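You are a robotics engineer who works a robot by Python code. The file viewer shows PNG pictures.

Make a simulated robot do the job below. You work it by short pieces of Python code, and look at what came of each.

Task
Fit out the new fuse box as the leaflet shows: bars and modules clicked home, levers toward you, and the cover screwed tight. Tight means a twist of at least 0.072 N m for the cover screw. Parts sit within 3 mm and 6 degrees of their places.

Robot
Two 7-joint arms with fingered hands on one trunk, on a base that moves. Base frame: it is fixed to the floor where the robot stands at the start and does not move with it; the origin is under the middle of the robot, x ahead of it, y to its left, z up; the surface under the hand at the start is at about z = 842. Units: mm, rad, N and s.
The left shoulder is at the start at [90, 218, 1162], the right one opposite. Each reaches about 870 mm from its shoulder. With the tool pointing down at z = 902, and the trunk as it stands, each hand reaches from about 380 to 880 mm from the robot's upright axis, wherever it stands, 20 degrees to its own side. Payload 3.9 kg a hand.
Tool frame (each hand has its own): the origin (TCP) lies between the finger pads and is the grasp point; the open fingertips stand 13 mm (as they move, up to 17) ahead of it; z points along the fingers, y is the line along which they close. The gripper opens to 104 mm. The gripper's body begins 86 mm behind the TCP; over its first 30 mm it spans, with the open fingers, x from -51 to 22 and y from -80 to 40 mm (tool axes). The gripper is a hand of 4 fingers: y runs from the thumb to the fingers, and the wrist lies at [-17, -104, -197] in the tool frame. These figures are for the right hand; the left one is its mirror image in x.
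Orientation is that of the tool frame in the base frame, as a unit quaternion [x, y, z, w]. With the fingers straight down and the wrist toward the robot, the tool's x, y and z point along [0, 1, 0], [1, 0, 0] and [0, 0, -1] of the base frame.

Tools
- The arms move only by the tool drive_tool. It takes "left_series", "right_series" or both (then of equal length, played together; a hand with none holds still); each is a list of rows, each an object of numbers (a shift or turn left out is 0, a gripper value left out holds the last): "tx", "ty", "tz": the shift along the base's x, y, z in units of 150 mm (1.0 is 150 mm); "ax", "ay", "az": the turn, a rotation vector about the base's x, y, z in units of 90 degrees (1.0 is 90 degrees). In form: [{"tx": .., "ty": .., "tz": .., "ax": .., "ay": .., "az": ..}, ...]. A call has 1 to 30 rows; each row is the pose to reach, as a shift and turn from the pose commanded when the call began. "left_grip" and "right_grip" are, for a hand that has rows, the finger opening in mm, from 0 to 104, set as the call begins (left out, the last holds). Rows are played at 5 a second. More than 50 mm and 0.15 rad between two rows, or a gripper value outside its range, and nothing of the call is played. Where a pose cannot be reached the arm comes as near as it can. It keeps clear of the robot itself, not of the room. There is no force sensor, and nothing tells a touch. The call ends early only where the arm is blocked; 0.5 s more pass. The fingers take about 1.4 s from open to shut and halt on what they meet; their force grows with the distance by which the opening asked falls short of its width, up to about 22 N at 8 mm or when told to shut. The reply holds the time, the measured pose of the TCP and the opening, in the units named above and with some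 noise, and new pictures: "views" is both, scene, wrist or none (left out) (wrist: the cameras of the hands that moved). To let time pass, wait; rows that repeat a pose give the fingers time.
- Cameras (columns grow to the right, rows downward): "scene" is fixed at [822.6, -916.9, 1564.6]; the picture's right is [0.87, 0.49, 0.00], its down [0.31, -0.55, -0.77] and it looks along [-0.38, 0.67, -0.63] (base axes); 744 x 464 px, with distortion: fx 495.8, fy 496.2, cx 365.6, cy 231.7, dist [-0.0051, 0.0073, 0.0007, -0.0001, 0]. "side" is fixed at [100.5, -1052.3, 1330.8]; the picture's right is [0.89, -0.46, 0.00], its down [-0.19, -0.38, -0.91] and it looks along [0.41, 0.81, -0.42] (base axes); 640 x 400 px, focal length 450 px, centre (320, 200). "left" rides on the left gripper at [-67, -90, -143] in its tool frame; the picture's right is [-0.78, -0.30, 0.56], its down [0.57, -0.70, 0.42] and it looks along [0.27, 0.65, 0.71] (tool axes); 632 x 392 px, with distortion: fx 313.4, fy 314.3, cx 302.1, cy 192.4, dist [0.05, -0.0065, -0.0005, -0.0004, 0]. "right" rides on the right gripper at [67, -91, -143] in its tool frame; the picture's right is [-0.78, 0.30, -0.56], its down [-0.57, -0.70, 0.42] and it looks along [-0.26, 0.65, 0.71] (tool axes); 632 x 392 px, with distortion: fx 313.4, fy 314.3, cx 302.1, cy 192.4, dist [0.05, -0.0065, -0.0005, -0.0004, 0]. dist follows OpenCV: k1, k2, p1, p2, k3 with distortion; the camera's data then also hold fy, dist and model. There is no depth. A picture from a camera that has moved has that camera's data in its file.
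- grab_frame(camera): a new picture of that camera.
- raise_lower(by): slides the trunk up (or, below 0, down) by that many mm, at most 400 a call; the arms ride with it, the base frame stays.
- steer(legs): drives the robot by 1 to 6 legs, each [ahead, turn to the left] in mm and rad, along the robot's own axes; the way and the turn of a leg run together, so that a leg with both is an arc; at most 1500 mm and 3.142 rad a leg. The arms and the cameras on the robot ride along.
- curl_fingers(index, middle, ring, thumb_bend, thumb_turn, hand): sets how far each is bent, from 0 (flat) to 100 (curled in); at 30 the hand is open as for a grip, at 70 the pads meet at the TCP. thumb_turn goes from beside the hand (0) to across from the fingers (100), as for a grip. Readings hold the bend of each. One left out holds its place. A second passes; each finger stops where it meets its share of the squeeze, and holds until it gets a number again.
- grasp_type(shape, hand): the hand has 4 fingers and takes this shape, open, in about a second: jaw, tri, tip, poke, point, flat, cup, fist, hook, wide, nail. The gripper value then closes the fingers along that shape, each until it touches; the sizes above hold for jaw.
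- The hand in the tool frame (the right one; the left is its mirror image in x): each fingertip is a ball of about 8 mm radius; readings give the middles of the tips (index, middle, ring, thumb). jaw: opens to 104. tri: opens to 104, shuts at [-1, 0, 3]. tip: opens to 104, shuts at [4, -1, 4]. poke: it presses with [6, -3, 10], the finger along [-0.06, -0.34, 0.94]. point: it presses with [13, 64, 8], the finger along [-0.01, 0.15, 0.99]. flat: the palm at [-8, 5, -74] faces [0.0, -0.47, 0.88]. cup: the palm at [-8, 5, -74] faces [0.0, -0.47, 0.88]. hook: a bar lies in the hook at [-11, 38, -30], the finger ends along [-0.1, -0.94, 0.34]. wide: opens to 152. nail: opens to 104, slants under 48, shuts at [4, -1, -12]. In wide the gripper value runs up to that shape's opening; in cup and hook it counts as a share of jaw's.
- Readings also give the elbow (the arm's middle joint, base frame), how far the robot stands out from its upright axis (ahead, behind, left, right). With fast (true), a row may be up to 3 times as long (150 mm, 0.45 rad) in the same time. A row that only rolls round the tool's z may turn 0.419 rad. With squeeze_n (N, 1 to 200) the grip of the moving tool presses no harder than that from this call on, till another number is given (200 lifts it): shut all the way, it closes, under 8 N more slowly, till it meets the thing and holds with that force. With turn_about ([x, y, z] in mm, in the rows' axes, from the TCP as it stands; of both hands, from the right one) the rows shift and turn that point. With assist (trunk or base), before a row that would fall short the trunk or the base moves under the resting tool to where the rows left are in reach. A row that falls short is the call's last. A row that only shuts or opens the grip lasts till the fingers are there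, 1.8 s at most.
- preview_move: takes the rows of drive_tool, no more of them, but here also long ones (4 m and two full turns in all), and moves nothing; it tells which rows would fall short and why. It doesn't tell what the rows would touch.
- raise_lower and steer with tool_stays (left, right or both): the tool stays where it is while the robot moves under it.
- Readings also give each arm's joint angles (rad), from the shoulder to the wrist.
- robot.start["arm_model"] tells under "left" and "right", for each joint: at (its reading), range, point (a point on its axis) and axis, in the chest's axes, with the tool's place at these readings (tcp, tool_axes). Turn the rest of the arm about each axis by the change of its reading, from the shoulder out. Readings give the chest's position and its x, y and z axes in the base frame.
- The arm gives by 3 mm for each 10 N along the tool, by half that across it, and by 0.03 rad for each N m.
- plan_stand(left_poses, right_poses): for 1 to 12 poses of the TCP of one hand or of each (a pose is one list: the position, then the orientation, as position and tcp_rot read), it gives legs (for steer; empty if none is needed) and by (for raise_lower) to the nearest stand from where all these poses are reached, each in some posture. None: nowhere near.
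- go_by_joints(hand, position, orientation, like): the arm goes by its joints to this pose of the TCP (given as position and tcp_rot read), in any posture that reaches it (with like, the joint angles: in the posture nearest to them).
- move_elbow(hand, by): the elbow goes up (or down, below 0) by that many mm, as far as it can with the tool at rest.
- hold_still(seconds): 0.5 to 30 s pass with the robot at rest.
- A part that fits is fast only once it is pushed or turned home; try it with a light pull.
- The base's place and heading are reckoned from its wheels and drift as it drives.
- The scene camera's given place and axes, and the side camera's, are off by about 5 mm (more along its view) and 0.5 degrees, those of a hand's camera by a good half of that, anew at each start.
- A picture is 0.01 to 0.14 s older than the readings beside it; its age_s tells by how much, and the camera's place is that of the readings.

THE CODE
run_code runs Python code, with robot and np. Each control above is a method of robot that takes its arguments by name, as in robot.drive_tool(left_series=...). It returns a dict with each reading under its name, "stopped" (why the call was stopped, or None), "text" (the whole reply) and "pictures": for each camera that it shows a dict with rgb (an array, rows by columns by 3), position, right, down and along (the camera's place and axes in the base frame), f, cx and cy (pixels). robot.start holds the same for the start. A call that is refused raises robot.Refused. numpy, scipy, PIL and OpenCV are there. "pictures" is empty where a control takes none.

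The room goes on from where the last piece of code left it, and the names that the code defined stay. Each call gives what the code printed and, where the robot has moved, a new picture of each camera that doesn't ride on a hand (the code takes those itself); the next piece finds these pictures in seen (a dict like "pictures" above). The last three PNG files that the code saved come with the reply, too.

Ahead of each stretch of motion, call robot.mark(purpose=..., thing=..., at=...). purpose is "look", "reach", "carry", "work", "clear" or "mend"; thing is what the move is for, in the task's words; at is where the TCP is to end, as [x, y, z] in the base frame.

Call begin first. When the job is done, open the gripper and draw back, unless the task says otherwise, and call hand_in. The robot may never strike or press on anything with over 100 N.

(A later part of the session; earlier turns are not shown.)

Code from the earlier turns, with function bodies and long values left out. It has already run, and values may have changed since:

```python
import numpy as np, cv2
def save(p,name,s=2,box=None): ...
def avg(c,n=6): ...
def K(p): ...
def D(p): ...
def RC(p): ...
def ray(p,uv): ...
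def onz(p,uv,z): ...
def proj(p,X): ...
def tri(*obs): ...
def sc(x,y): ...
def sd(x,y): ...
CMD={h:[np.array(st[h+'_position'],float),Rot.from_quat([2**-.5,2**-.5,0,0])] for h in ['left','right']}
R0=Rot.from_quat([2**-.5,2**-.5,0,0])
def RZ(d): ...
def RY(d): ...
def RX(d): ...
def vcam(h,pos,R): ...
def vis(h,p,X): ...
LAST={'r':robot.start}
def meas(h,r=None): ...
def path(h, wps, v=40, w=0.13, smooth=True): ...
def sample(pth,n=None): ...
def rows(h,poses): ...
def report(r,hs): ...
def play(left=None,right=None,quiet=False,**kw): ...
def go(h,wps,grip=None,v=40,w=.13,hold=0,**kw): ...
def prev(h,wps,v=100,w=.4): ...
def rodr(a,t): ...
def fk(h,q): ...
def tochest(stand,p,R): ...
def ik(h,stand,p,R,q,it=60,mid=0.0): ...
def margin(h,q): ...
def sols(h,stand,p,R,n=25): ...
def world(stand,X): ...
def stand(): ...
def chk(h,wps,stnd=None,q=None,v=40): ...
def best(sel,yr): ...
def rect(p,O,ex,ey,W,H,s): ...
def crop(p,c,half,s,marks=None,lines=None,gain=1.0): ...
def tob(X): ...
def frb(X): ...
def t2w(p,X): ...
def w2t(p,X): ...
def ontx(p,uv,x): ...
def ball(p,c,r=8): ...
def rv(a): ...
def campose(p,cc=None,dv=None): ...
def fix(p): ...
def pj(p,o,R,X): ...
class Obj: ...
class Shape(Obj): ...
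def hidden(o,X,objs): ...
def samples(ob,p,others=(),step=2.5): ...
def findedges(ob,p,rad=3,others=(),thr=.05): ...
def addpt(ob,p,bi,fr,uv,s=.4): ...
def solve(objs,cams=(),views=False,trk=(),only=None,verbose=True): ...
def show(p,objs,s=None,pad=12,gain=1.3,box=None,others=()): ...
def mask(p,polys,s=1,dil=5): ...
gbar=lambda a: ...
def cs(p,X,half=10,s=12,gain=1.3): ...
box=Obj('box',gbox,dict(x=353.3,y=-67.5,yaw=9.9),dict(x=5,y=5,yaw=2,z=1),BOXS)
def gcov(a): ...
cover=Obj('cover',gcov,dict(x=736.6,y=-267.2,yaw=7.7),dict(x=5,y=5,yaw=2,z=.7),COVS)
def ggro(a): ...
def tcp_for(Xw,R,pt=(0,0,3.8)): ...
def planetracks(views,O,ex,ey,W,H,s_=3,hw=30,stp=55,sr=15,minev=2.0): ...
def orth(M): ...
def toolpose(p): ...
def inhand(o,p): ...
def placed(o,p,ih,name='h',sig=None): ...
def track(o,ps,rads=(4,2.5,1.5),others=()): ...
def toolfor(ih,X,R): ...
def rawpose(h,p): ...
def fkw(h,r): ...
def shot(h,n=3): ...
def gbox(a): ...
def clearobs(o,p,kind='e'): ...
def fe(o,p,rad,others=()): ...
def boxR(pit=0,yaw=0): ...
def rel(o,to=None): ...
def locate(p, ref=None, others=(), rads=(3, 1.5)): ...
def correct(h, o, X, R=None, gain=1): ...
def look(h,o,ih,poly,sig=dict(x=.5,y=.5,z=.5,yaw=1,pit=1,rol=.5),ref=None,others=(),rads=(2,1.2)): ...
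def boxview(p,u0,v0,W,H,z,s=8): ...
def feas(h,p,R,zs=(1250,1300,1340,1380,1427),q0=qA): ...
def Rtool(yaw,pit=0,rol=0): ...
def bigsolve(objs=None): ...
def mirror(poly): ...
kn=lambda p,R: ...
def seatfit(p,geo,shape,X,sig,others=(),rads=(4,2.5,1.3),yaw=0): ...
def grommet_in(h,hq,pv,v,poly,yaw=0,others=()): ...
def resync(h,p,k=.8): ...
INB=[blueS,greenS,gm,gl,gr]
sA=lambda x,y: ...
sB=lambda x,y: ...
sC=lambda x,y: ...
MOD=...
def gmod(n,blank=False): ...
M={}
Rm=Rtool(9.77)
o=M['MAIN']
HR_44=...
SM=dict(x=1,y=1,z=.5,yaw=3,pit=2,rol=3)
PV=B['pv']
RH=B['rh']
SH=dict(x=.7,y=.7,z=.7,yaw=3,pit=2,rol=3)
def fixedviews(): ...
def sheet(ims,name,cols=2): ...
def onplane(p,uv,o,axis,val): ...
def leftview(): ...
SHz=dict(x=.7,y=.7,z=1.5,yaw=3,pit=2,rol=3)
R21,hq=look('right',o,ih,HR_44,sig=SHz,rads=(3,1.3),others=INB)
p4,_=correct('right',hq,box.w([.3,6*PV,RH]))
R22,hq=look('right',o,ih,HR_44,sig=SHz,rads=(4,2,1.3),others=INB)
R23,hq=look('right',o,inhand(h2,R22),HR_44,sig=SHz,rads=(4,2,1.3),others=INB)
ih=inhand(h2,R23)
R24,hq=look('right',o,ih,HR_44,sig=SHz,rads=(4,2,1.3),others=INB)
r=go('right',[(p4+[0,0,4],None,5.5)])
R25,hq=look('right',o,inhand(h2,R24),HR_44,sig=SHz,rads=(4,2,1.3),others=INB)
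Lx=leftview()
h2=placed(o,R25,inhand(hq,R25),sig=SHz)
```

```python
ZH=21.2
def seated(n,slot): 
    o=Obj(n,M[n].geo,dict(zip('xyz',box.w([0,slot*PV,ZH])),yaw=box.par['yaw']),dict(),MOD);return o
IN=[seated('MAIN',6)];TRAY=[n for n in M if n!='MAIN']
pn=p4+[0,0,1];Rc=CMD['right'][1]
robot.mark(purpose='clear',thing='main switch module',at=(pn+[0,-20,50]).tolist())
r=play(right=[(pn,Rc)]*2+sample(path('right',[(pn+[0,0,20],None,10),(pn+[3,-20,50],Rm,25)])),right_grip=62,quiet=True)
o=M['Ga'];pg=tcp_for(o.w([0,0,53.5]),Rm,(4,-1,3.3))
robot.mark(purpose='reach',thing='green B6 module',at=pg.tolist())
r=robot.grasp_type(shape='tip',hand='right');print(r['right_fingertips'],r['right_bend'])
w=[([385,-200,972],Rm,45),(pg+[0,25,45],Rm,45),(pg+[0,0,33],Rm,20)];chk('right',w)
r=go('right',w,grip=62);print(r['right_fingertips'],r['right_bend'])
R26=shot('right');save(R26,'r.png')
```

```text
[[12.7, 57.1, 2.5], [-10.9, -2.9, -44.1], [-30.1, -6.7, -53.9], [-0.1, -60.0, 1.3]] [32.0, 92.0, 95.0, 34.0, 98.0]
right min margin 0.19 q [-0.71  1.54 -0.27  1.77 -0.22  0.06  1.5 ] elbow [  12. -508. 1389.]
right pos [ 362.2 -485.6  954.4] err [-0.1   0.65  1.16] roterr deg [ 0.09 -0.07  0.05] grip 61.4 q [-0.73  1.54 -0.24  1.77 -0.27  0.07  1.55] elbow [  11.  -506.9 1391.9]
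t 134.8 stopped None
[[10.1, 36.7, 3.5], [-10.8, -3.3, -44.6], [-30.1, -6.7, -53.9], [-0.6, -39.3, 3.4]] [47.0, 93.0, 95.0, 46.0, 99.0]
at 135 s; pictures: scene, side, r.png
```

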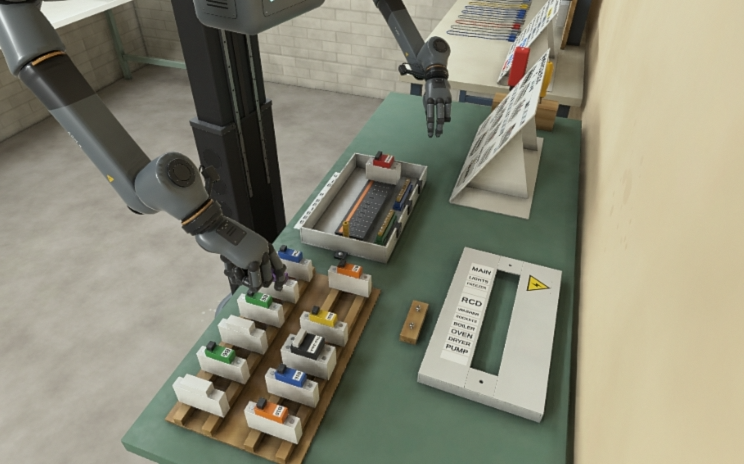

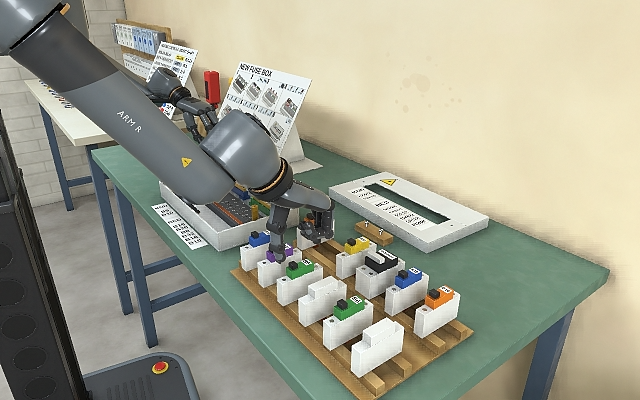

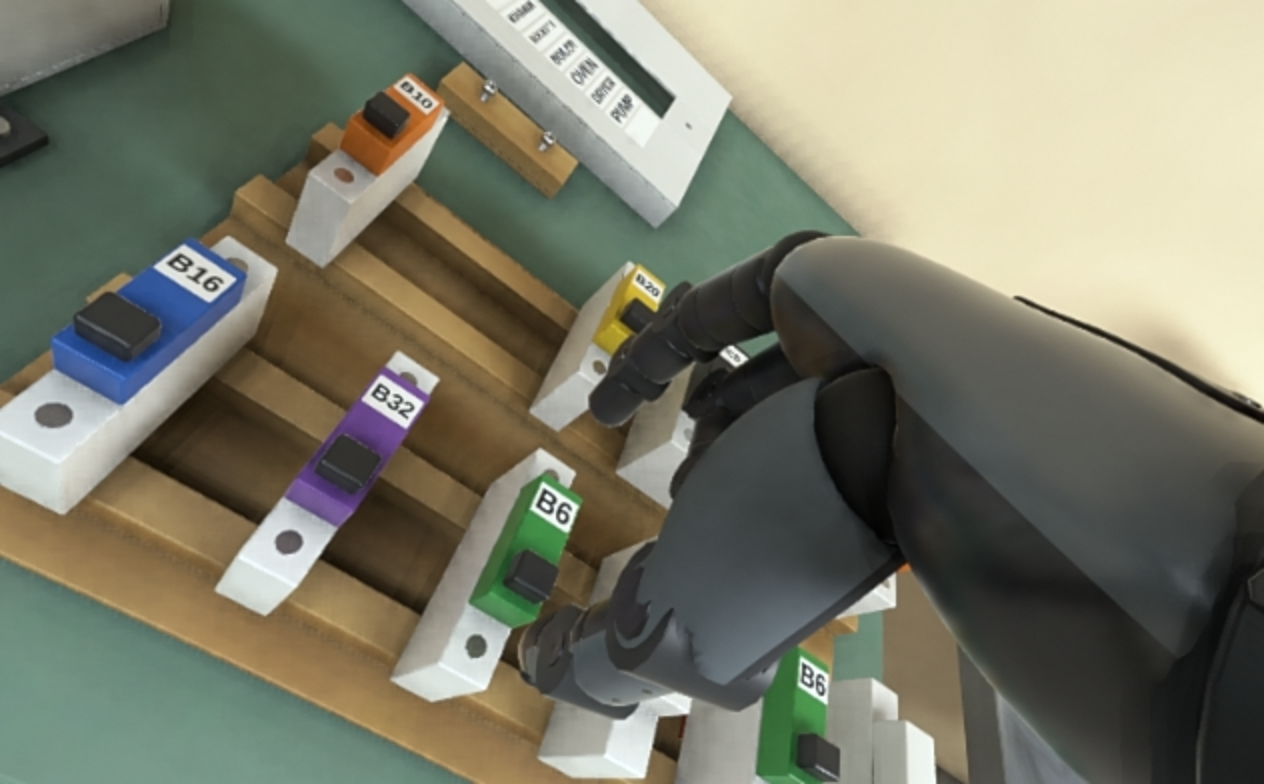

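```python
HR_t62=[(1264,420),(1020,295),(820,228),(680,278),(625,335),(585,405),(605,430),(640,415),(690,365),(680,410),(668,490),(660,530),(615,570),(590,605),(535,615),(515,670),(560,705),(625,722),(650,700),(745,712),(790,645),(900,565),(1030,784),(1264,784)]
def locate_on(p,objs,rads=(4,2,1.3),others=()):
    sv=[(o,o.sig) for o in objs]+[(s,s.sig) for s in {id(o.shape):o.shape for o in objs}.values()]
    try:
        for o,_ in sv: o.sig={}
        for rad in rads:
            for o in objs: fe(o,p,rad,[q for q in list(objs)+list(others) if q is not o])
            r=solve(objs,views=True,only=[p],verbose=False)
    finally:
        for o,s in sv: o.sig=s
    print('view',p['dv'],'rms %.2f'%np.sqrt(np.mean(r.fun**2)),len(r.fun))
mask(R26,[HR_t62],2,3);locate_on(R26,[M[n] for n in TRAY]);resync('right',R26,.7)
Rt=Rtool(9.77-8.3);PIN=(4.4,-1.6,3.3)
pg=tcp_for(o.w([0,0,53.3]),Rt,PIN)
r=go('right',[(pg+[0,0,12],Rt,11,.08),(pg,Rt,6)]);r=go('right',[(pg,None)],grip=0);print(r['right_fingertips'])
R27=shot('right');save(R27,'r.png')
```

```text
view [-0.16 -0.12  0.11  0.07  0.    0.07] rms 0.36 1264
right pos [ 363.9 -487.   920.5] err [ 1.55 -0.17  0.46] roterr deg [ 0.16  0.   -0.01] grip 61.4 q [-0.59  1.45 -0.4   1.74 -0.24 -0.06  1.57] elbow [   7.6 -507.1 1358.1]
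t 136.2 stopped None
right pos [ 363.9 -487.2  920.3] err [ 1.55 -0.37  0.26] roterr deg [ 0.24 -0.08 -0.17] grip 37.5 q [-0.59  1.45 -0.4   1.74 -0.24 -0.06  1.57] elbow [   7.6 -507.1 1358.1]
t 137.9 stopped None
[[9.2, 24.6, 4.3], [-11.2, -2.5, -50.1], [-29.8, -7.0, -59.0], [-2.1, -28.9, 2.5]]
at 138 s; pictures: scene, side, r.png
```

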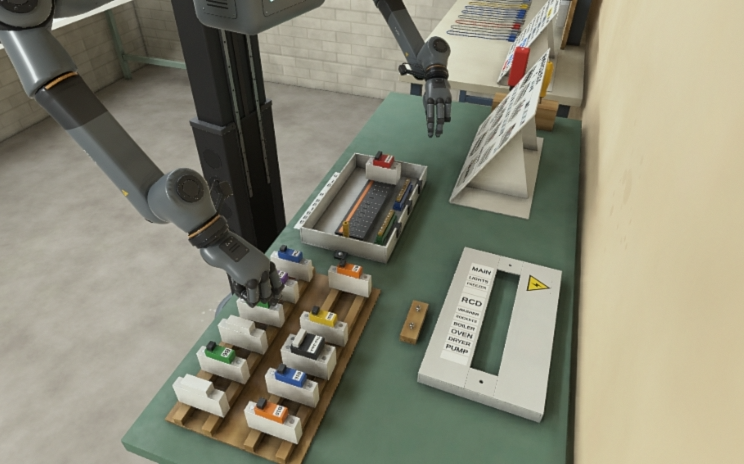

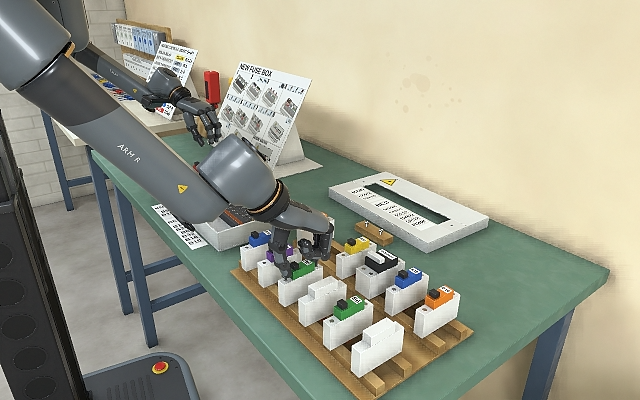

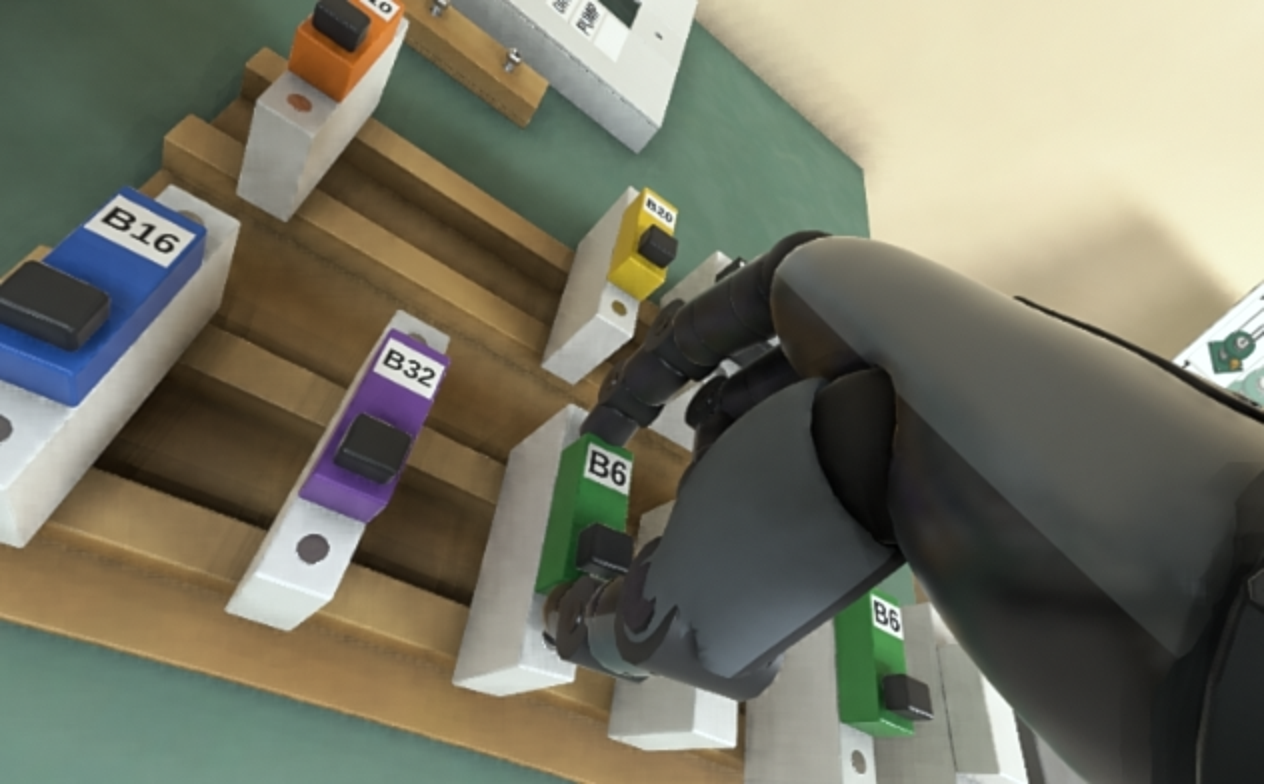

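```python
HR_t=[(1264,420),(1020,295),(820,228),(675,295),(610,365),(578,425),(600,434),(630,446),(665,415),(690,390),(680,470),(660,535),(630,572),(600,582),(555,585),(540,625),(555,660),(630,686),(665,680),(745,704),(785,665),(900,565),(1030,784),(1264,784)]
mask(R27,[HR_t],2,3)
def grasped(n,p):
    o=M[n];locate_on(p,[M[k] for k in TRAY if k!=n] or [cover],others=[o]) if len(TRAY)>3 else None
    h=placed(o,p,inhand(o,p),sig=SM);track(h,[p],(4,2,1.3),[M[k] for k in TRAY if k!=n]);ih=inhand(h,p);print('in hand',ih[0],(ih[1]*R0).as_euler('ZYX',degrees=True));return h,ih
h,ih=grasped('Ga',R27);TRAY.remove('Ga');resync('right',R27,.5)
im0=show(R27,[h],s=4,pad=15)
def carry(n,slot,ih,off=2.5,up=22):
    pg=CMD['right'][0];ph,Rh=toolfor(ih,box.w([0,slot*PV-off,ZH+up]),boxR())
    d=ph-pg;d[2]=0;L=np.linalg.norm(d);d/=L;zt=pg[2]+94
    vb=box.T()[1][:,1]
    pre=ph-vb*min(45,max(12,(slot*PV+112)*.5));pre[2]=ph[2]+(42 if slot>-3 else 52)
    w=[(pg+[0,0,22],None,12),(pg+d*2+[0,0,74],None,28),(np.r_[(pg+d*40)[:2],zt],None,40),(np.r_[(pg+d*max(60,L-120 if slot<-3 else L*.55))[:2],zt],Rh,48),(pre,Rh,42),(ph-vb*3+[0,0,16],Rh,28),(ph,Rh,12)]
    chk('right',w);robot.mark(purpose='carry',thing=NAME[n],at=ph.tolist());r=go('right',w);print(r['right_fingertips'][0],r['right_fingertips'][3])
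NAME=dict(Ga='green B6 module',Gb='green B6 module',O1='orange B10 module',O2='orange B10 module',W1='blank module',W2='blank module',RCD='RCD module',B1='blue B16 module',B2='blue B16 module',Y='yellow B20 module',P='purple B32 module')
def lookm(n,ih,sig=SH,rads=(5,3,1.3),poly=None):
    p=shot('right');mask(p,[poly or HR_t],2,3);o=M[n]
    locate_on(p,[box]+IN[-3:],rads=(3,1.4),others=[placed(o,p,ih)]+INB+IN[:-3])
    q=placed(o,p,ih,sig=sig);track(q,[p],rads,[box]+IN);t,e=rel(q);print('rel',t,e,'tool-cmd',toolpose(p)[0]-CMD['right'][0]);return p,q
carry('Ga',4.5,ih)
R28,hq=lookm('Ga',ih,sig=dict(x=1,y=1.5,z=.7,yaw=3,pit=2,rol=4))
sheet([im0,show(R28,[box,hq]+IN,s=4,box=(130,150,420,392),others=INB)],'a.png')
```

```text
view [-0.17  0.32  0.13  0.14 -0.03  0.08] rms 0.38 1135
h x=361.31 y=-483.89 z=863.37 yaw=13.17 pit=0.26 rol=0.18 [239] rms 0.36 {'x': 0.14, 'y': 0.12, 'z': 0.28, 'yaw': 0.14, 'pit': 0.18, 'rol': 0.15}
in hand [ 2.66 -1.32 56.53] [-11.68  -0.09   0.31]
  miss [ 360.21 -435.67 1013.97] 0.043 [-1.13  1.58  0.2   2.15  0.14 -0.26  1.32]
right min margin 0.02 q [-0.11  0.35 -1.16  1.99 -0.56 -1.39  1.23] elbow [  49. -297. 1114.]
right pos [341.4   7.6 941.1] err [ 1.19  1.29 -1.29] roterr deg [-0.15  0.13  0.29] grip 36.2 q [ 0.05  0.45 -1.26  2.   -0.46 -1.45  1.38] elbow [  92.7 -320.9 1124.7]
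t 141.8 stopped None
[9.2, 24.6, 4.3] [0.3, -29.7, 2.8]
view [-0.41  0.31 -0.36 -0.04 -0.07 -0.11] rms 0.38 700
h x=339.10 y=10.48 z=883.56 yaw=7.18 pit=0.17 rol=0.76 [175] rms 0.46 {'x': 0.2, 'y': 0.35, 'z': 0.36, 'yaw': 0.23, 'pit': 0.22, 'rol': 0.36}
rel [ 0.05 80.86 40.9 ] [-2.59  0.17  0.76] tool-cmd [ 0.16  0.33 -1.42]
at 142 s; pictures: scene, side, a.png
```

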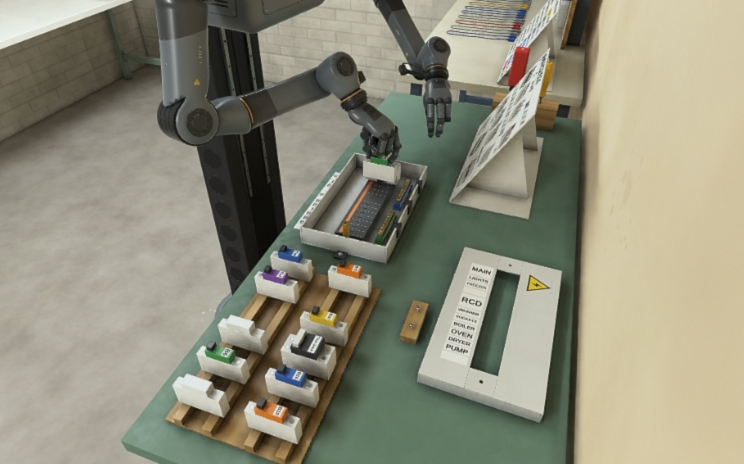

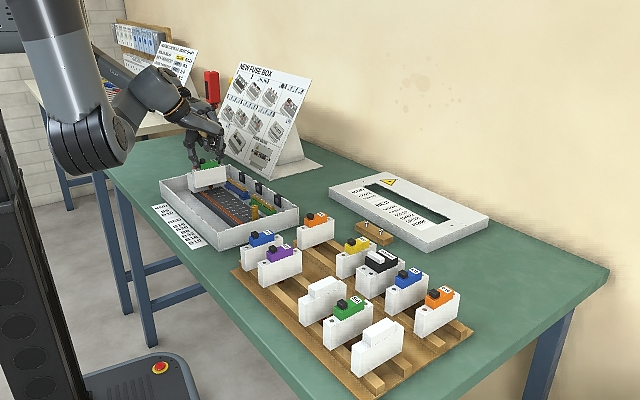

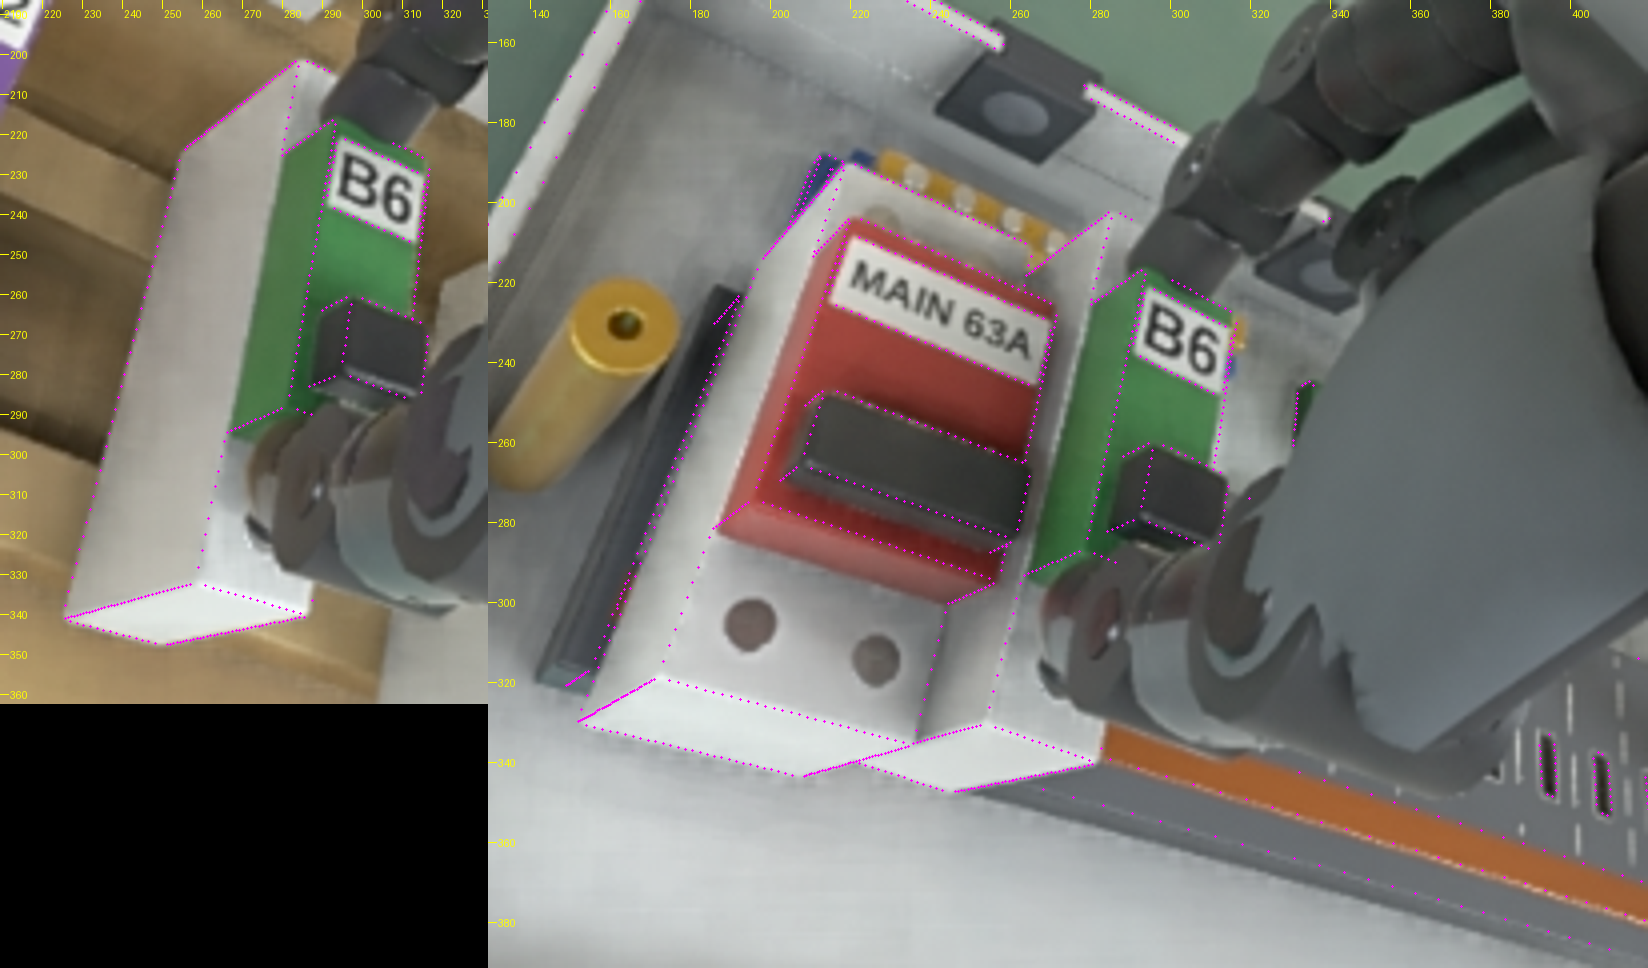

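```python
def align(n,slot,p,hq,up=15.3,dv=0):
    ih=inhand(hq,p);resync('right',p)
    p2,Rq=correct('right',hq,box.w([0,slot*PV+dv,ZH+up]),boxR())
    go('right',[(p2,Rq,3,.025)],quiet=True)
    return lookm(n,ih,sig=dict(x=.7,y=1,z=.7,yaw=3,pit=2,rol=3),rads=(4,2,1.3))
R29,hq=align('Ga',4.5,R28,hq,dv=-.2);print(4.5*PV,LAST['r']['right_fingertips'])
sheet([show(R29,[box,hq]+IN,s=4,box=(190,180,340,360),others=INB)],'a.png')
```

```text
view [ 0.22  0.3   0.29  0.02 -0.12 -0.1 ] rms 0.40 692
h x=338.73 y=10.65 z=878.74 yaw=9.61 pit=0.05 rol=0.05 [180] rms 0.42 {'x': 0.21, 'y': 0.36, 'z': 0.35, 'yaw': 0.23, 'pit': 0.23, 'rol': 0.39}
rel [-0.28 81.08 36.08] [-0.16  0.05  0.05] tool-cmd [-0.19 -0.72 -0.49]
82.0206199580782 [[9.2, 24.6, 4.3], [-10.9, -2.3, -57.4], [-30.0, -5.3, -63.5], [0.3, -29.7, 2.8]]
at 143 s; pictures: scene, side, a.png
```

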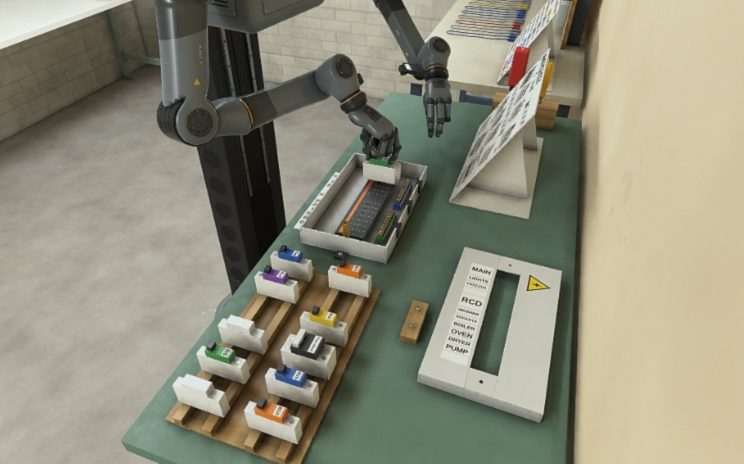

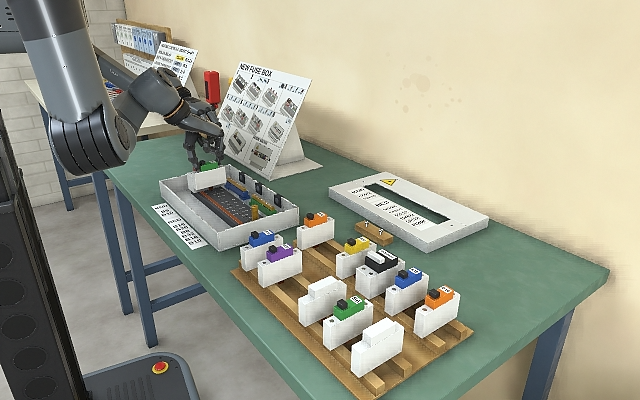

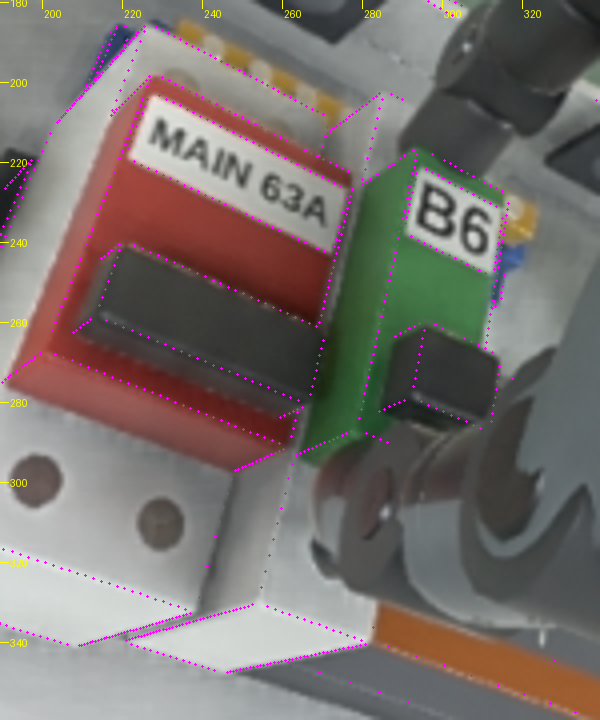

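```python
def enter(n,slot,p,hq,dv=.1,du=0):
    ih=inhand(hq,p);resync('right',p)
    p3,Rq=correct('right',hq,box.w([du,slot*PV+dv,ZH+9]),boxR())
    go('right',[(p3+[0,0,5.8],Rq,2,.02),(p3,Rq,2)],quiet=True)
    p,hq=lookm(n,ih,sig=dict(x=.7,y=1,z=1.5,yaw=3,pit=2,rol=3),rads=(4,2,1.3));t,e=rel(hq)
    return p,hq,t[2]<ZH+10.8 and abs(t[1]-slot*PV)<1.3 and np.abs(e).max()<2.5
def home(n,slot,p,hq,depth=9):
    ih=inhand(hq,p);p4,Rq=correct('right',hq,box.w([0,slot*PV,ZH]),boxR())
    robot.mark(purpose='work',thing=NAME[n],at=(p4-[0,0,depth]).tolist())
    r=go('right',[(p4+[0,0,3],Rq,3,.02),(p4-[0,0,depth],Rq,3)],quiet=True);e1=meas('right')[0]-CMD['right'][0];print('press',e1,r['right_fingertips'][0],r['right_fingertips'][3])
    r=go('right',[(p4+[0,0,3],None,6)],quiet=True);e2=meas('right')[0]-CMD['right'][0];print('pull',e2)
    p,hq=lookm(n,ih,sig=dict(x=.7,y=1,z=2,yaw=3,pit=2,rol=3),rads=(5,3,1.3));t,e=rel(hq)
    return p,hq,p4,t[2]<ZH+1.0
R30,hq,ok=enter('Ga',4.5,R29,hq);print(ok)
if ok: R31,hq,p4,ok=home('Ga',4.5,R30,hq);print(ok);pv=R31
else: pv=R30
sheet([show(pv,[box,hq]+IN,s=4,box=(190,180,340,360),others=INB)],'a.png')
```

```text
view [-0.71 -0.11 -0.7   0.04 -0.13 -0.06] rms 0.39 697
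h x=338.72 y=11.98 z=874.18 yaw=9.12 pit=-0.21 rol=-0.32 [180] rms 0.41 {'x': 0.23, 'y': 0.4, 'z': 0.39, 'yaw': 0.23, 'pit': 0.22, 'rol': 0.4}
rel [-0.07 82.4  31.52] [-0.65 -0.21 -0.32] tool-cmd [-0.08  0.    0.89]
True
press [ 2.38  0.68 10.21] [8.9, 24.9, 3.9] [0.3, -29.7, 2.8]
pull [-0.02  0.08 -2.09]
view [ 0.16  0.2  -1.46  0.06 -0.11 -0.09] rms 0.45 723
h x=338.22 y=12.17 z=864.52 yaw=8.67 pit=0.01 rol=0.16 [153] rms 0.46 {'x': 0.25, 'y': 0.47, 'z': 0.45, 'yaw': 0.24, 'pit': 0.24, 'rol': 0.44}
rel [-0.53 82.67 21.86] [-1.09  0.01  0.16] tool-cmd [-0.06  0.19 -1.54]
True
at 146 s; pictures: scene, side, a.png
```

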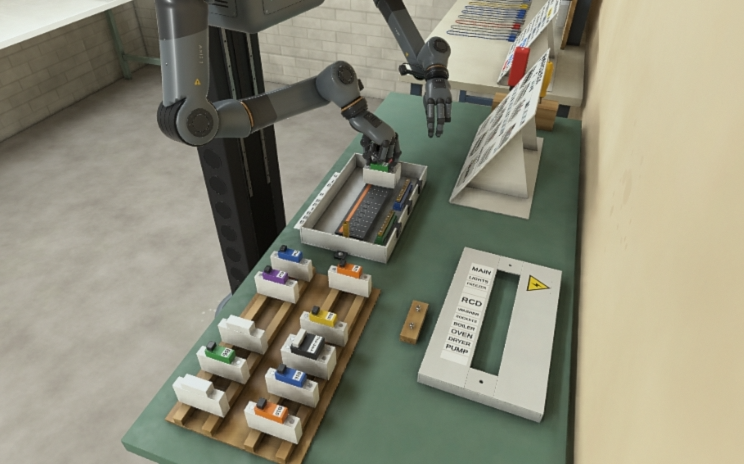

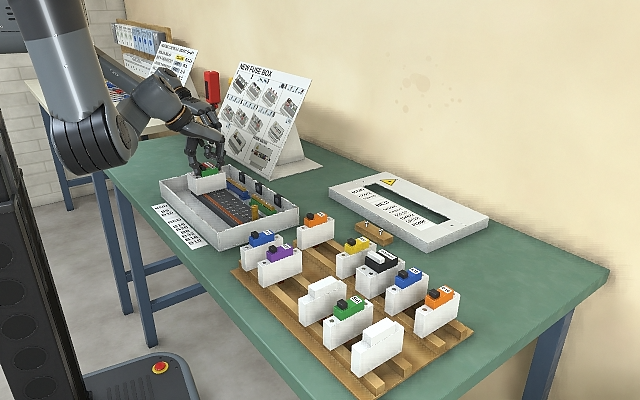

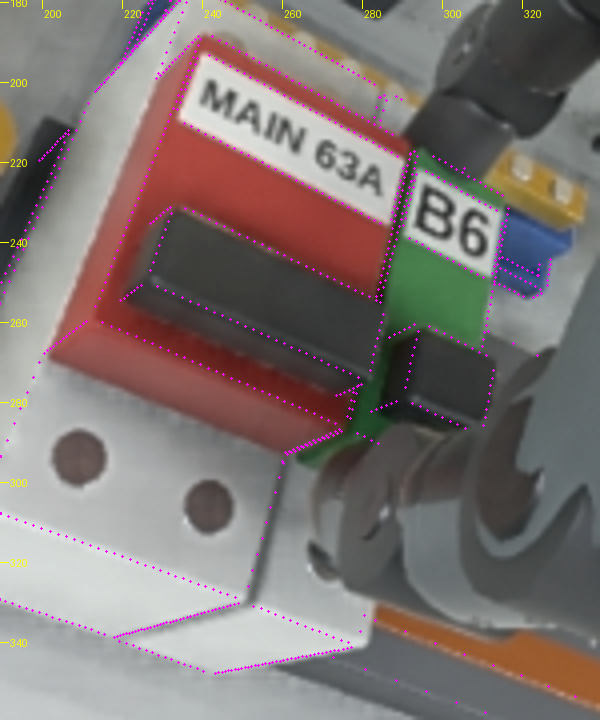

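```python
Rt=Rtool(9.77-9.5);PIN=(4.2,-1.4,3.3)
def safe(h,s):
    t=robot.preview_move(**{h+'_series':rows(h,s[:30])})['text']
    if 'would fall short' in t: raise RuntimeError(t)
def fetch(prev_n,n,p4):
    o=M[n];pn=p4+[0,0,1];Rc=CMD['right'][1];pg=tcp_for(o.w([0,0,53.3]),Rt,PIN)
    d=pg-pn;d[2]=0;L=np.linalg.norm(d);d/=L;zt=966
    w=[(pn+[0,0,18],None,9),(np.r_[(pn+d*22)[:2],zt-6],None,26),(np.r_[(pn+d*70)[:2],zt+4],None,45),(np.r_[(pg-d*45)[:2],zt],Rt,48),(pg+[0,0,30]-d*4,Rt,32),(pg+[0,0,10],Rt,16),(pg,Rt,7)]
    s=[(pn,Rc)]*2+sample(path('right',w));safe('right',s)
    robot.mark(purpose='clear',thing=NAME[prev_n],at=w[1][0].tolist())
    k=6;r=play(right=s[:k],right_grip=62,quiet=True) if False else None
    robot.mark(purpose='reach',thing=NAME[n],at=pg.tolist())
    r=play(right=s,right_grip=62,quiet=True)
    p=shot('right');mask(p,[HR_t62],2,5);locate_on(p,[M[k] for k in TRAY]);resync('right',p,.9);e=toolpose(p)[0]-pg;print('at grasp, off by',e)
    if np.abs(e).max()>4: raise RuntimeError('off')
    r=go('right',[(pg if np.abs(e).max()>1.2 else CMD['right'][0],None)],grip=0,quiet=True);print(r['right_grip_width'],r['right_fingertips'][0],r['right_fingertips'][3])
    p=shot('right');mask(p,[HR_t],2,3);h,ih=grasped(n,p);TRAY.remove(n);resync('right',p,.5);return p,h,ih
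def carry(n,slot,ih,off=3.5,up=21):
    pg=CMD['right'][0];ph,Rh=toolfor(ih,box.w([0,slot*PV-off,ZH+up]),boxR())
    d=ph-pg;d[2]=0;L=np.linalg.norm(d);d/=L;zt=pg[2]+92
    vb=box.T()[1][:,1]
    # keep the plug over the tray's levers and the right post, then sink beside the neighbour
    if slot>-2.2: mid=[(toolfor(ih,box.w([8,-125,0]),boxR())[0]*[1,1,0]+[0,0,zt-12],Rh,48),(ph-vb*min(40,(slot*PV+125)*.35)+[0,0,42],Rh,42)]
    else: mid=[((ph-vb*55)*[1,1,0]+[0,0,zt-4],Rh,48),(ph-vb*10+[0,0,48],Rh,36)]
    w=[(pg+[0,0,22],None,12),(pg+d*2+[0,0,74],None,28),(np.r_[(pg+d*35)[:2],zt],None,40)]+mid+[(ph-vb*2+[0,0,16],Rh,26),(ph,Rh,12)]
    s=sample(path('right',w));safe('right',s);robot.mark(purpose='carry',thing=NAME[n],at=ph.tolist());r=play(right=s,quiet=True);print(r['right_fingertips'][0],r['right_fingertips'][3])
S1=dict(x=1,y=1.5,z=.7,yaw=3,pit=2,rol=4)
IN.append(seated('Ga',4.5))
pv,h,ih=fetch('Ga','O1',p4);im0=show(pv,[h],s=3,pad=15)
carry('O1',3.5,ih);pv,hq=lookm('O1',ih,sig=S1);print(3.5*PV)
sheet([im0,show(pv,[box,hq]+IN,s=3,box=(190,180,340,360),others=INB)],'a.png')
```

```text
view [ 0.03  0.68  0.31  0.03 -0.02 -0.07] rms 0.40 367
at grasp, off by [0.62 0.84 1.35]
53.9 [10.0, 29.9, 3.5] [-0.2, -36.9, 3.4]
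view [-0.12  0.21 -0.24  0.09 -0.04 -0.1 ] rms 0.47 146
h x=460.22 y=-339.49 z=863.32 yaw=10.01 pit=-0.33 rol=0.13 [217] rms 0.36 {'x': 0.15, 'y': 0.12, 'z': 0.28, 'yaw': 0.15, 'pit': 0.2, 'rol': 0.15}
in hand [ 3.68 -2.77 56.97] [-9.86  0.14 -0.3 ]
[9.1, 22.7, 3.8] [-0.2, -30.8, 3.3]
view [-0.61 -0.19 -0.46 -0.01 -0.2  -0.09] rms 0.41 935
h x=340.49 y=-9.45 z=884.19 yaw=9.83 pit=0.50 rol=2.31 [186] rms 0.44 {'x': 0.21, 'y': 0.34, 'z': 0.34, 'yaw': 0.21, 'pit': 0.21, 'rol': 0.35}
rel [-1.96 60.97 41.53] [0.07 0.5  2.31] tool-cmd [-1.22 -1.26 -0.29]
63.793815522949714
at 154 s; pictures: scene, side, a.png
```

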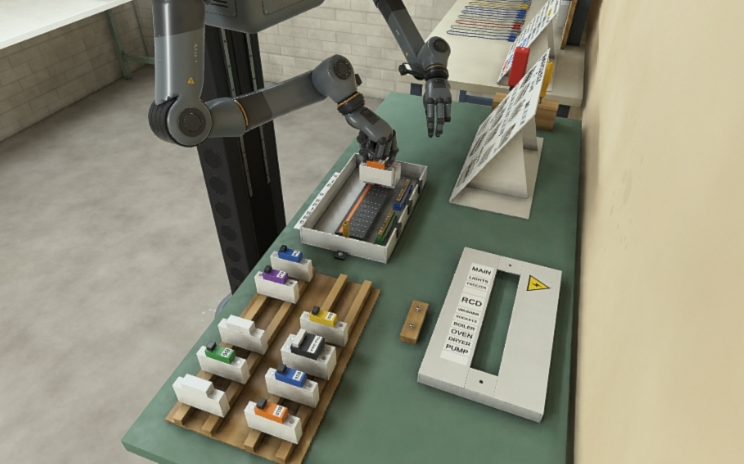

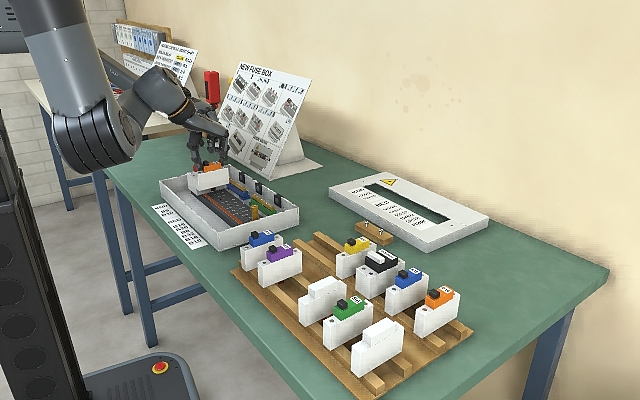

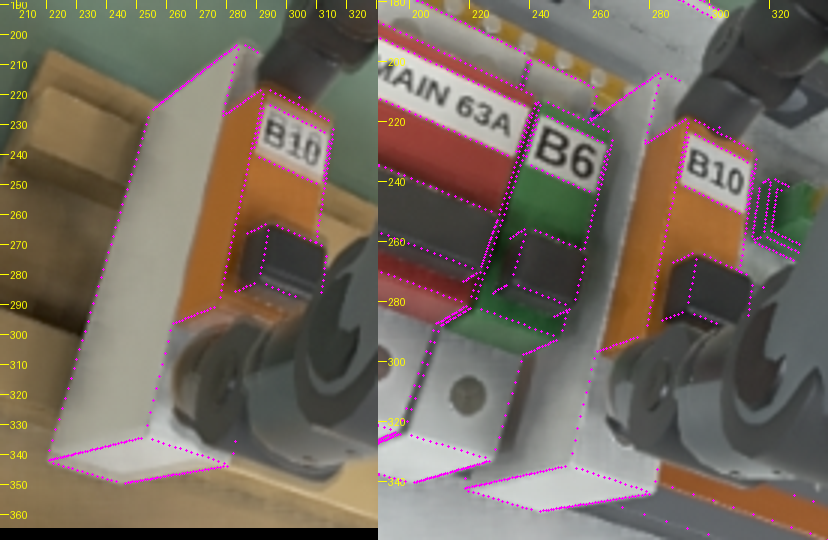

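```python
def place(n,slot,pv,hq):
    for k in range(3):
        pv,hq=align(n,slot,pv,hq,dv=-.2);t,e=rel(hq)
        if abs(t[0])<1.3 and abs(t[1]-slot*PV)<1.3 and np.abs(e).max()<1.5: break
    else: raise RuntimeError('no alignment')
    global cur
    pv,hq,ok=enter(n,slot,pv,hq,dv=0);cur=(pv,hq);p4=None
    if ok: pv,hq,p4,ok=home(n,slot,pv,hq);cur=(pv,hq)
    print('HOME' if ok else 'NOT HOME',slot*PV)
    sheet([show(pv,[box,hq]+IN[-3:],s=4,box=(190,180,350,360),others=INB+IN[:-3])],'a.png')
    if ok: IN.append(seated(n,slot))
    return p4,ok
p4,ok=place('O1',3.5,pv,hq)
```

```text
view [-0.43  0.34 -0.5  -0.05 -0.19 -0.02] rms 0.42 930
h x=343.15 y=-7.23 z=879.17 yaw=10.22 pit=0.16 rol=-0.25 [182] rms 0.40 {'x': 0.2, 'y': 0.36, 'z': 0.33, 'yaw': 0.21, 'pit': 0.21, 'rol': 0.38}
rel [ 1.04 62.71 36.51] [ 0.45  0.16 -0.25] tool-cmd [ 0.89 -0.57  0.18]
view [-0.02 -0.81 -0.73  0.01 -0.12 -0.09] rms 0.41 929
h x=341.91 y=-6.07 z=872.27 yaw=9.71 pit=-0.02 rol=-0.72 [180] rms 0.39 {'x': 0.21, 'y': 0.43, 'z': 0.36, 'yaw': 0.23, 'pit': 0.2, 'rol': 0.39}
rel [ 0.01 64.06 29.61] [-0.06 -0.02 -0.72] tool-cmd [ 0.22  0.32 -0.67]
press [0.46 2.32 7.86] [9.1, 22.7, 3.8] [-0.6, -31.8, 3.4]
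pull [ 0.76  0.72 -2.64]
view [-0.15 -0.31 -1.16  0.09 -0.21 -0.08] rms 0.43 972
h x=341.57 y=-5.78 z=863.69 yaw=9.10 pit=0.17 rol=0.49 [160] rms 0.41 {'x': 0.23, 'y': 0.45, 'z': 0.4, 'yaw': 0.22, 'pit': 0.22, 'rol': 0.43}
rel [-0.27 64.41 21.03] [-0.67  0.17  0.49] tool-cmd [-0.    0.42 -3.62]
HOME 63.793815522949714
at 159 s; pictures: scene, side, a.png
```

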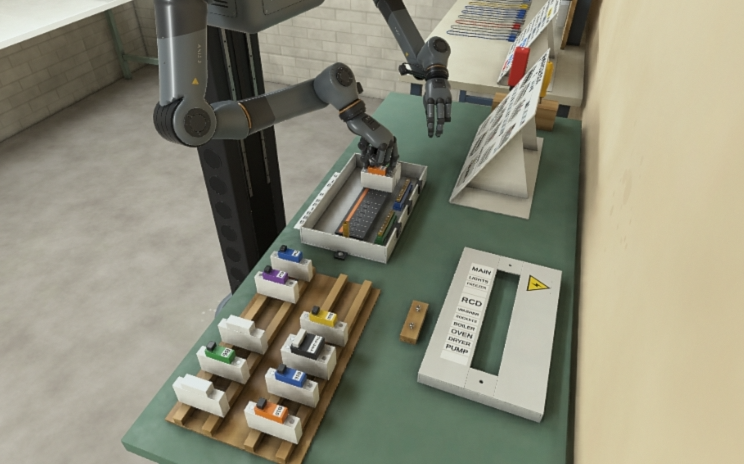

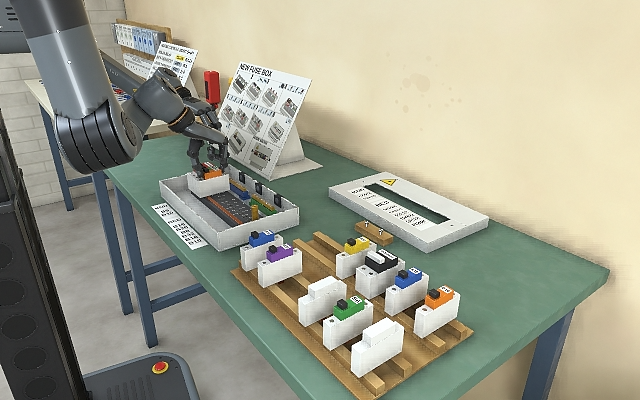

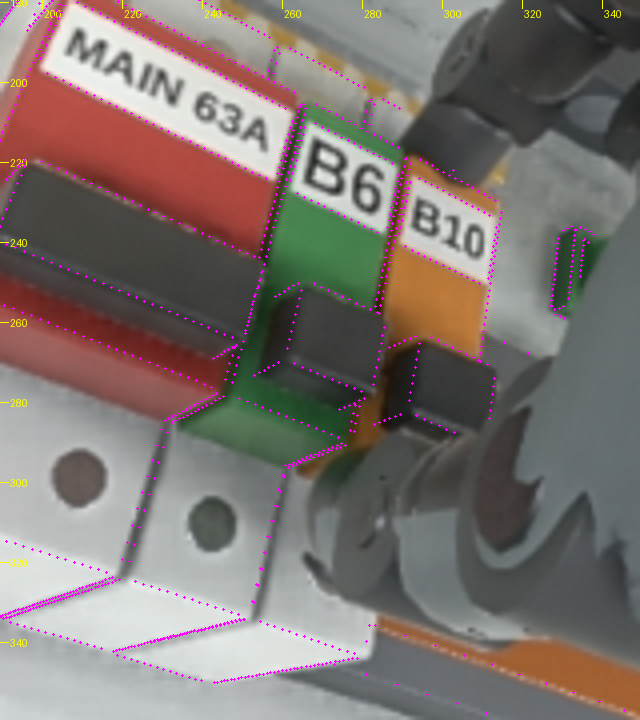

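```python
def fetch(prev_n,n,p4,Rt_=None,PIN_=None):
    Rt_=Rt_ or Rt;o=M[n];pn=p4+[0,0,.5];Rc=CMD['right'][1];pg=tcp_for(o.w([0,0,53.3]),Rt_,PIN_ or PIN)
    d=pg-pn;d[2]=0;L=np.linalg.norm(d);d/=L;zt=966
    w=[(pn+[0,0,18],None,9),(np.r_[(pn+d*22)[:2],zt-6],None,26),(np.r_[(pn+d*70)[:2],zt+4],None,45),(np.r_[(pg-d*45)[:2],zt],Rt_,48),(pg+[0,0,30]-d*4,Rt_,32),(pg+[0,0,10],Rt_,16),(pg,Rt_,7)]
    s=[(pn,Rc)]*2+sample(path('right',w));safe('right',s)
    robot.mark(purpose='reach',thing=NAME[n],at=pg.tolist())
    r=play(right=s,right_grip=62,quiet=True)
    p=shot('right');mask(p,[HR_t62],2,5);locate_on(p,[M[k] for k in TRAY]);resync('right',p,.9);e=toolpose(p)[0]-pg;print('at grasp, off by',e)
    if np.abs(e).max()>4: raise RuntimeError('off')
    if np.abs(e).max()>1.6: go('right',[(pg,None)],quiet=True)
    r=go('right',[(CMD['right'][0],None)],grip=0,quiet=True);print(r['right_grip_width'],r['right_fingertips'][0],r['right_fingertips'][3])
    if not 30<r['right_grip_width']<45: raise RuntimeError('grip')
    p=shot('right');mask(p,[HR_t],2,3);h,ih=grasped(n,p);TRAY.remove(n);resync('right',p,.5);return p,h,ih
def bring(prev_n,n,slot,p4):
    pv,h,ih=fetch(prev_n,n,p4);im0=show(pv,[h],s=3,pad=15)
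    carry(n,slot,ih);pv,hq=lookm(n,ih,sig=S1);print('target v',slot*PV)
    sheet([im0,show(pv,[box,hq]+IN[-3:],s=3,box=(190,180,350,360),others=INB+IN[:-3])],'b.png');return pv,hq
pv,hq=bring('O1','W1',2.5,p4)
```

```text
view [0.36 0.57 0.71 0.01 0.04 0.01] rms 0.36 971
at grasp, off by [ 0.27  0.82 -0.08]
35.9 [8.4, 23.3, 4.5] [-2.7, -31.9, 3.5]
view [ 0.82  0.09  1.12 -0.01 -0.02 -0.03] rms 0.38 850
h x=370.59 y=-545.39 z=863.41 yaw=13.52 pit=-0.30 rol=-0.43 [189] rms 0.33 {'x': 0.14, 'y': 0.12, 'z': 0.29, 'yaw': 0.15, 'pit': 0.24, 'rol': 0.18}
in hand [ 1.52 -1.98 56.64] [-13.09  -0.3   -0.35]
[9.3, 23.9, 3.6] [0.7, -29.5, 3.1]
view [-0.66 -0.02 -0.02 -0.03 -0.13 -0.15] rms 0.45 1113
h x=345.68 y=-25.92 z=884.44 yaw=6.37 pit=0.17 rol=0.29 [149] rms 0.36 {'x': 0.19, 'y': 0.36, 'z': 0.37, 'yaw': 0.21, 'pit': 0.28, 'rol': 0.4}
rel [ 0.36 43.86 41.78] [-3.39  0.17  0.29] tool-cmd [-0.23  0.54 -0.38]
target v 45.56701108782122
at 169 s; pictures: scene, side, b.png
```

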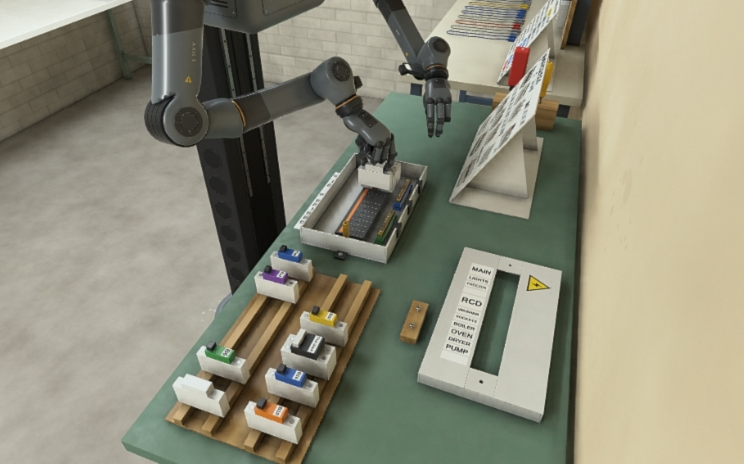

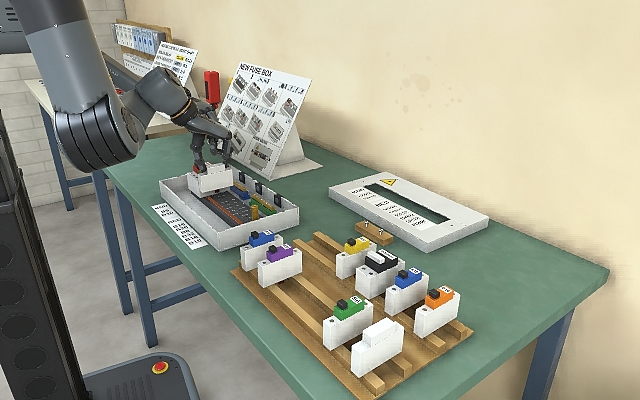

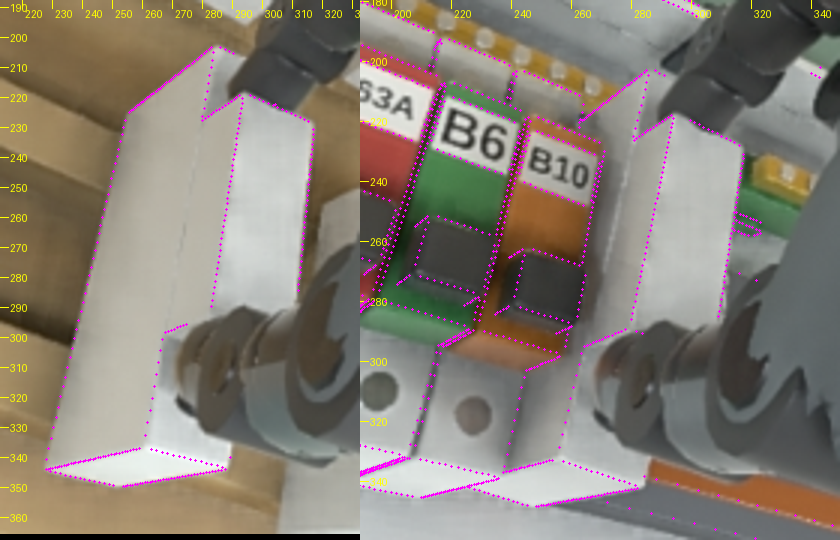

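```python
p4,ok=place('W1',2.5,pv,hq)
```

```text
view [-0.77  0.24  0.06 -0.03 -0.22 -0.08] rms 0.43 1076
h x=344.96 y=-25.85 z=879.18 yaw=9.51 pit=0.29 rol=-0.47 [155] rms 0.32 {'x': 0.21, 'y': 0.36, 'z': 0.37, 'yaw': 0.21, 'pit': 0.25, 'rol': 0.36}
rel [-0.34 44.05 36.52] [-0.26  0.29 -0.47] tool-cmd [-0.26 -0.62  0.23]
view [-0.37 -0.13  0.29 -0.02 -0.27 -0.14] rms 0.43 1101
h x=344.83 y=-23.79 z=879.05 yaw=9.40 pit=-0.07 rol=0.13 [152] rms 0.34 {'x': 0.21, 'y': 0.38, 'z': 0.37, 'yaw': 0.22, 'pit': 0.25, 'rol': 0.38}
rel [-0.12 46.11 36.39] [-0.36 -0.07  0.13] tool-cmd [-0.32  0.43 -0.1 ]
view [-0.02 -0.18  0.08  0.03 -0.23 -0.17] rms 0.42 1121
h x=345.04 y=-24.84 z=873.33 yaw=10.34 pit=-0.04 rol=-0.45 [144] rms 0.33 {'x': 0.22, 'y': 0.39, 'z': 0.41, 'yaw': 0.21, 'pit': 0.26, 'rol': 0.37}
rel [-0.08 45.04 30.67] [ 0.57 -0.04 -0.45] tool-cmd [-0.19  0.07  0.44]
press [1.61 2.17 8.6 ] [9.2, 22.9, 3.5] [-1.6, -29.9, 1.6]
pull [ 0.41 -0.33 -2.8 ]
view [-0.11  0.23 -2.17 -0.03 -0.16 -0.09] rms 0.45 1144
h x=344.89 y=-24.11 z=863.15 yaw=9.46 pit=0.62 rol=0.60 [126] rms 0.48 {'x': 0.26, 'y': 0.47, 'z': 0.52, 'yaw': 0.26, 'pit': 0.27, 'rol': 0.47}
rel [-0.11 45.78 20.49] [-0.31  0.62  0.6 ] tool-cmd [ 0.23  0.06 -2.96]
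HOME 45.56701108782122
at 174 s; pictures: scene, side, a.png
```

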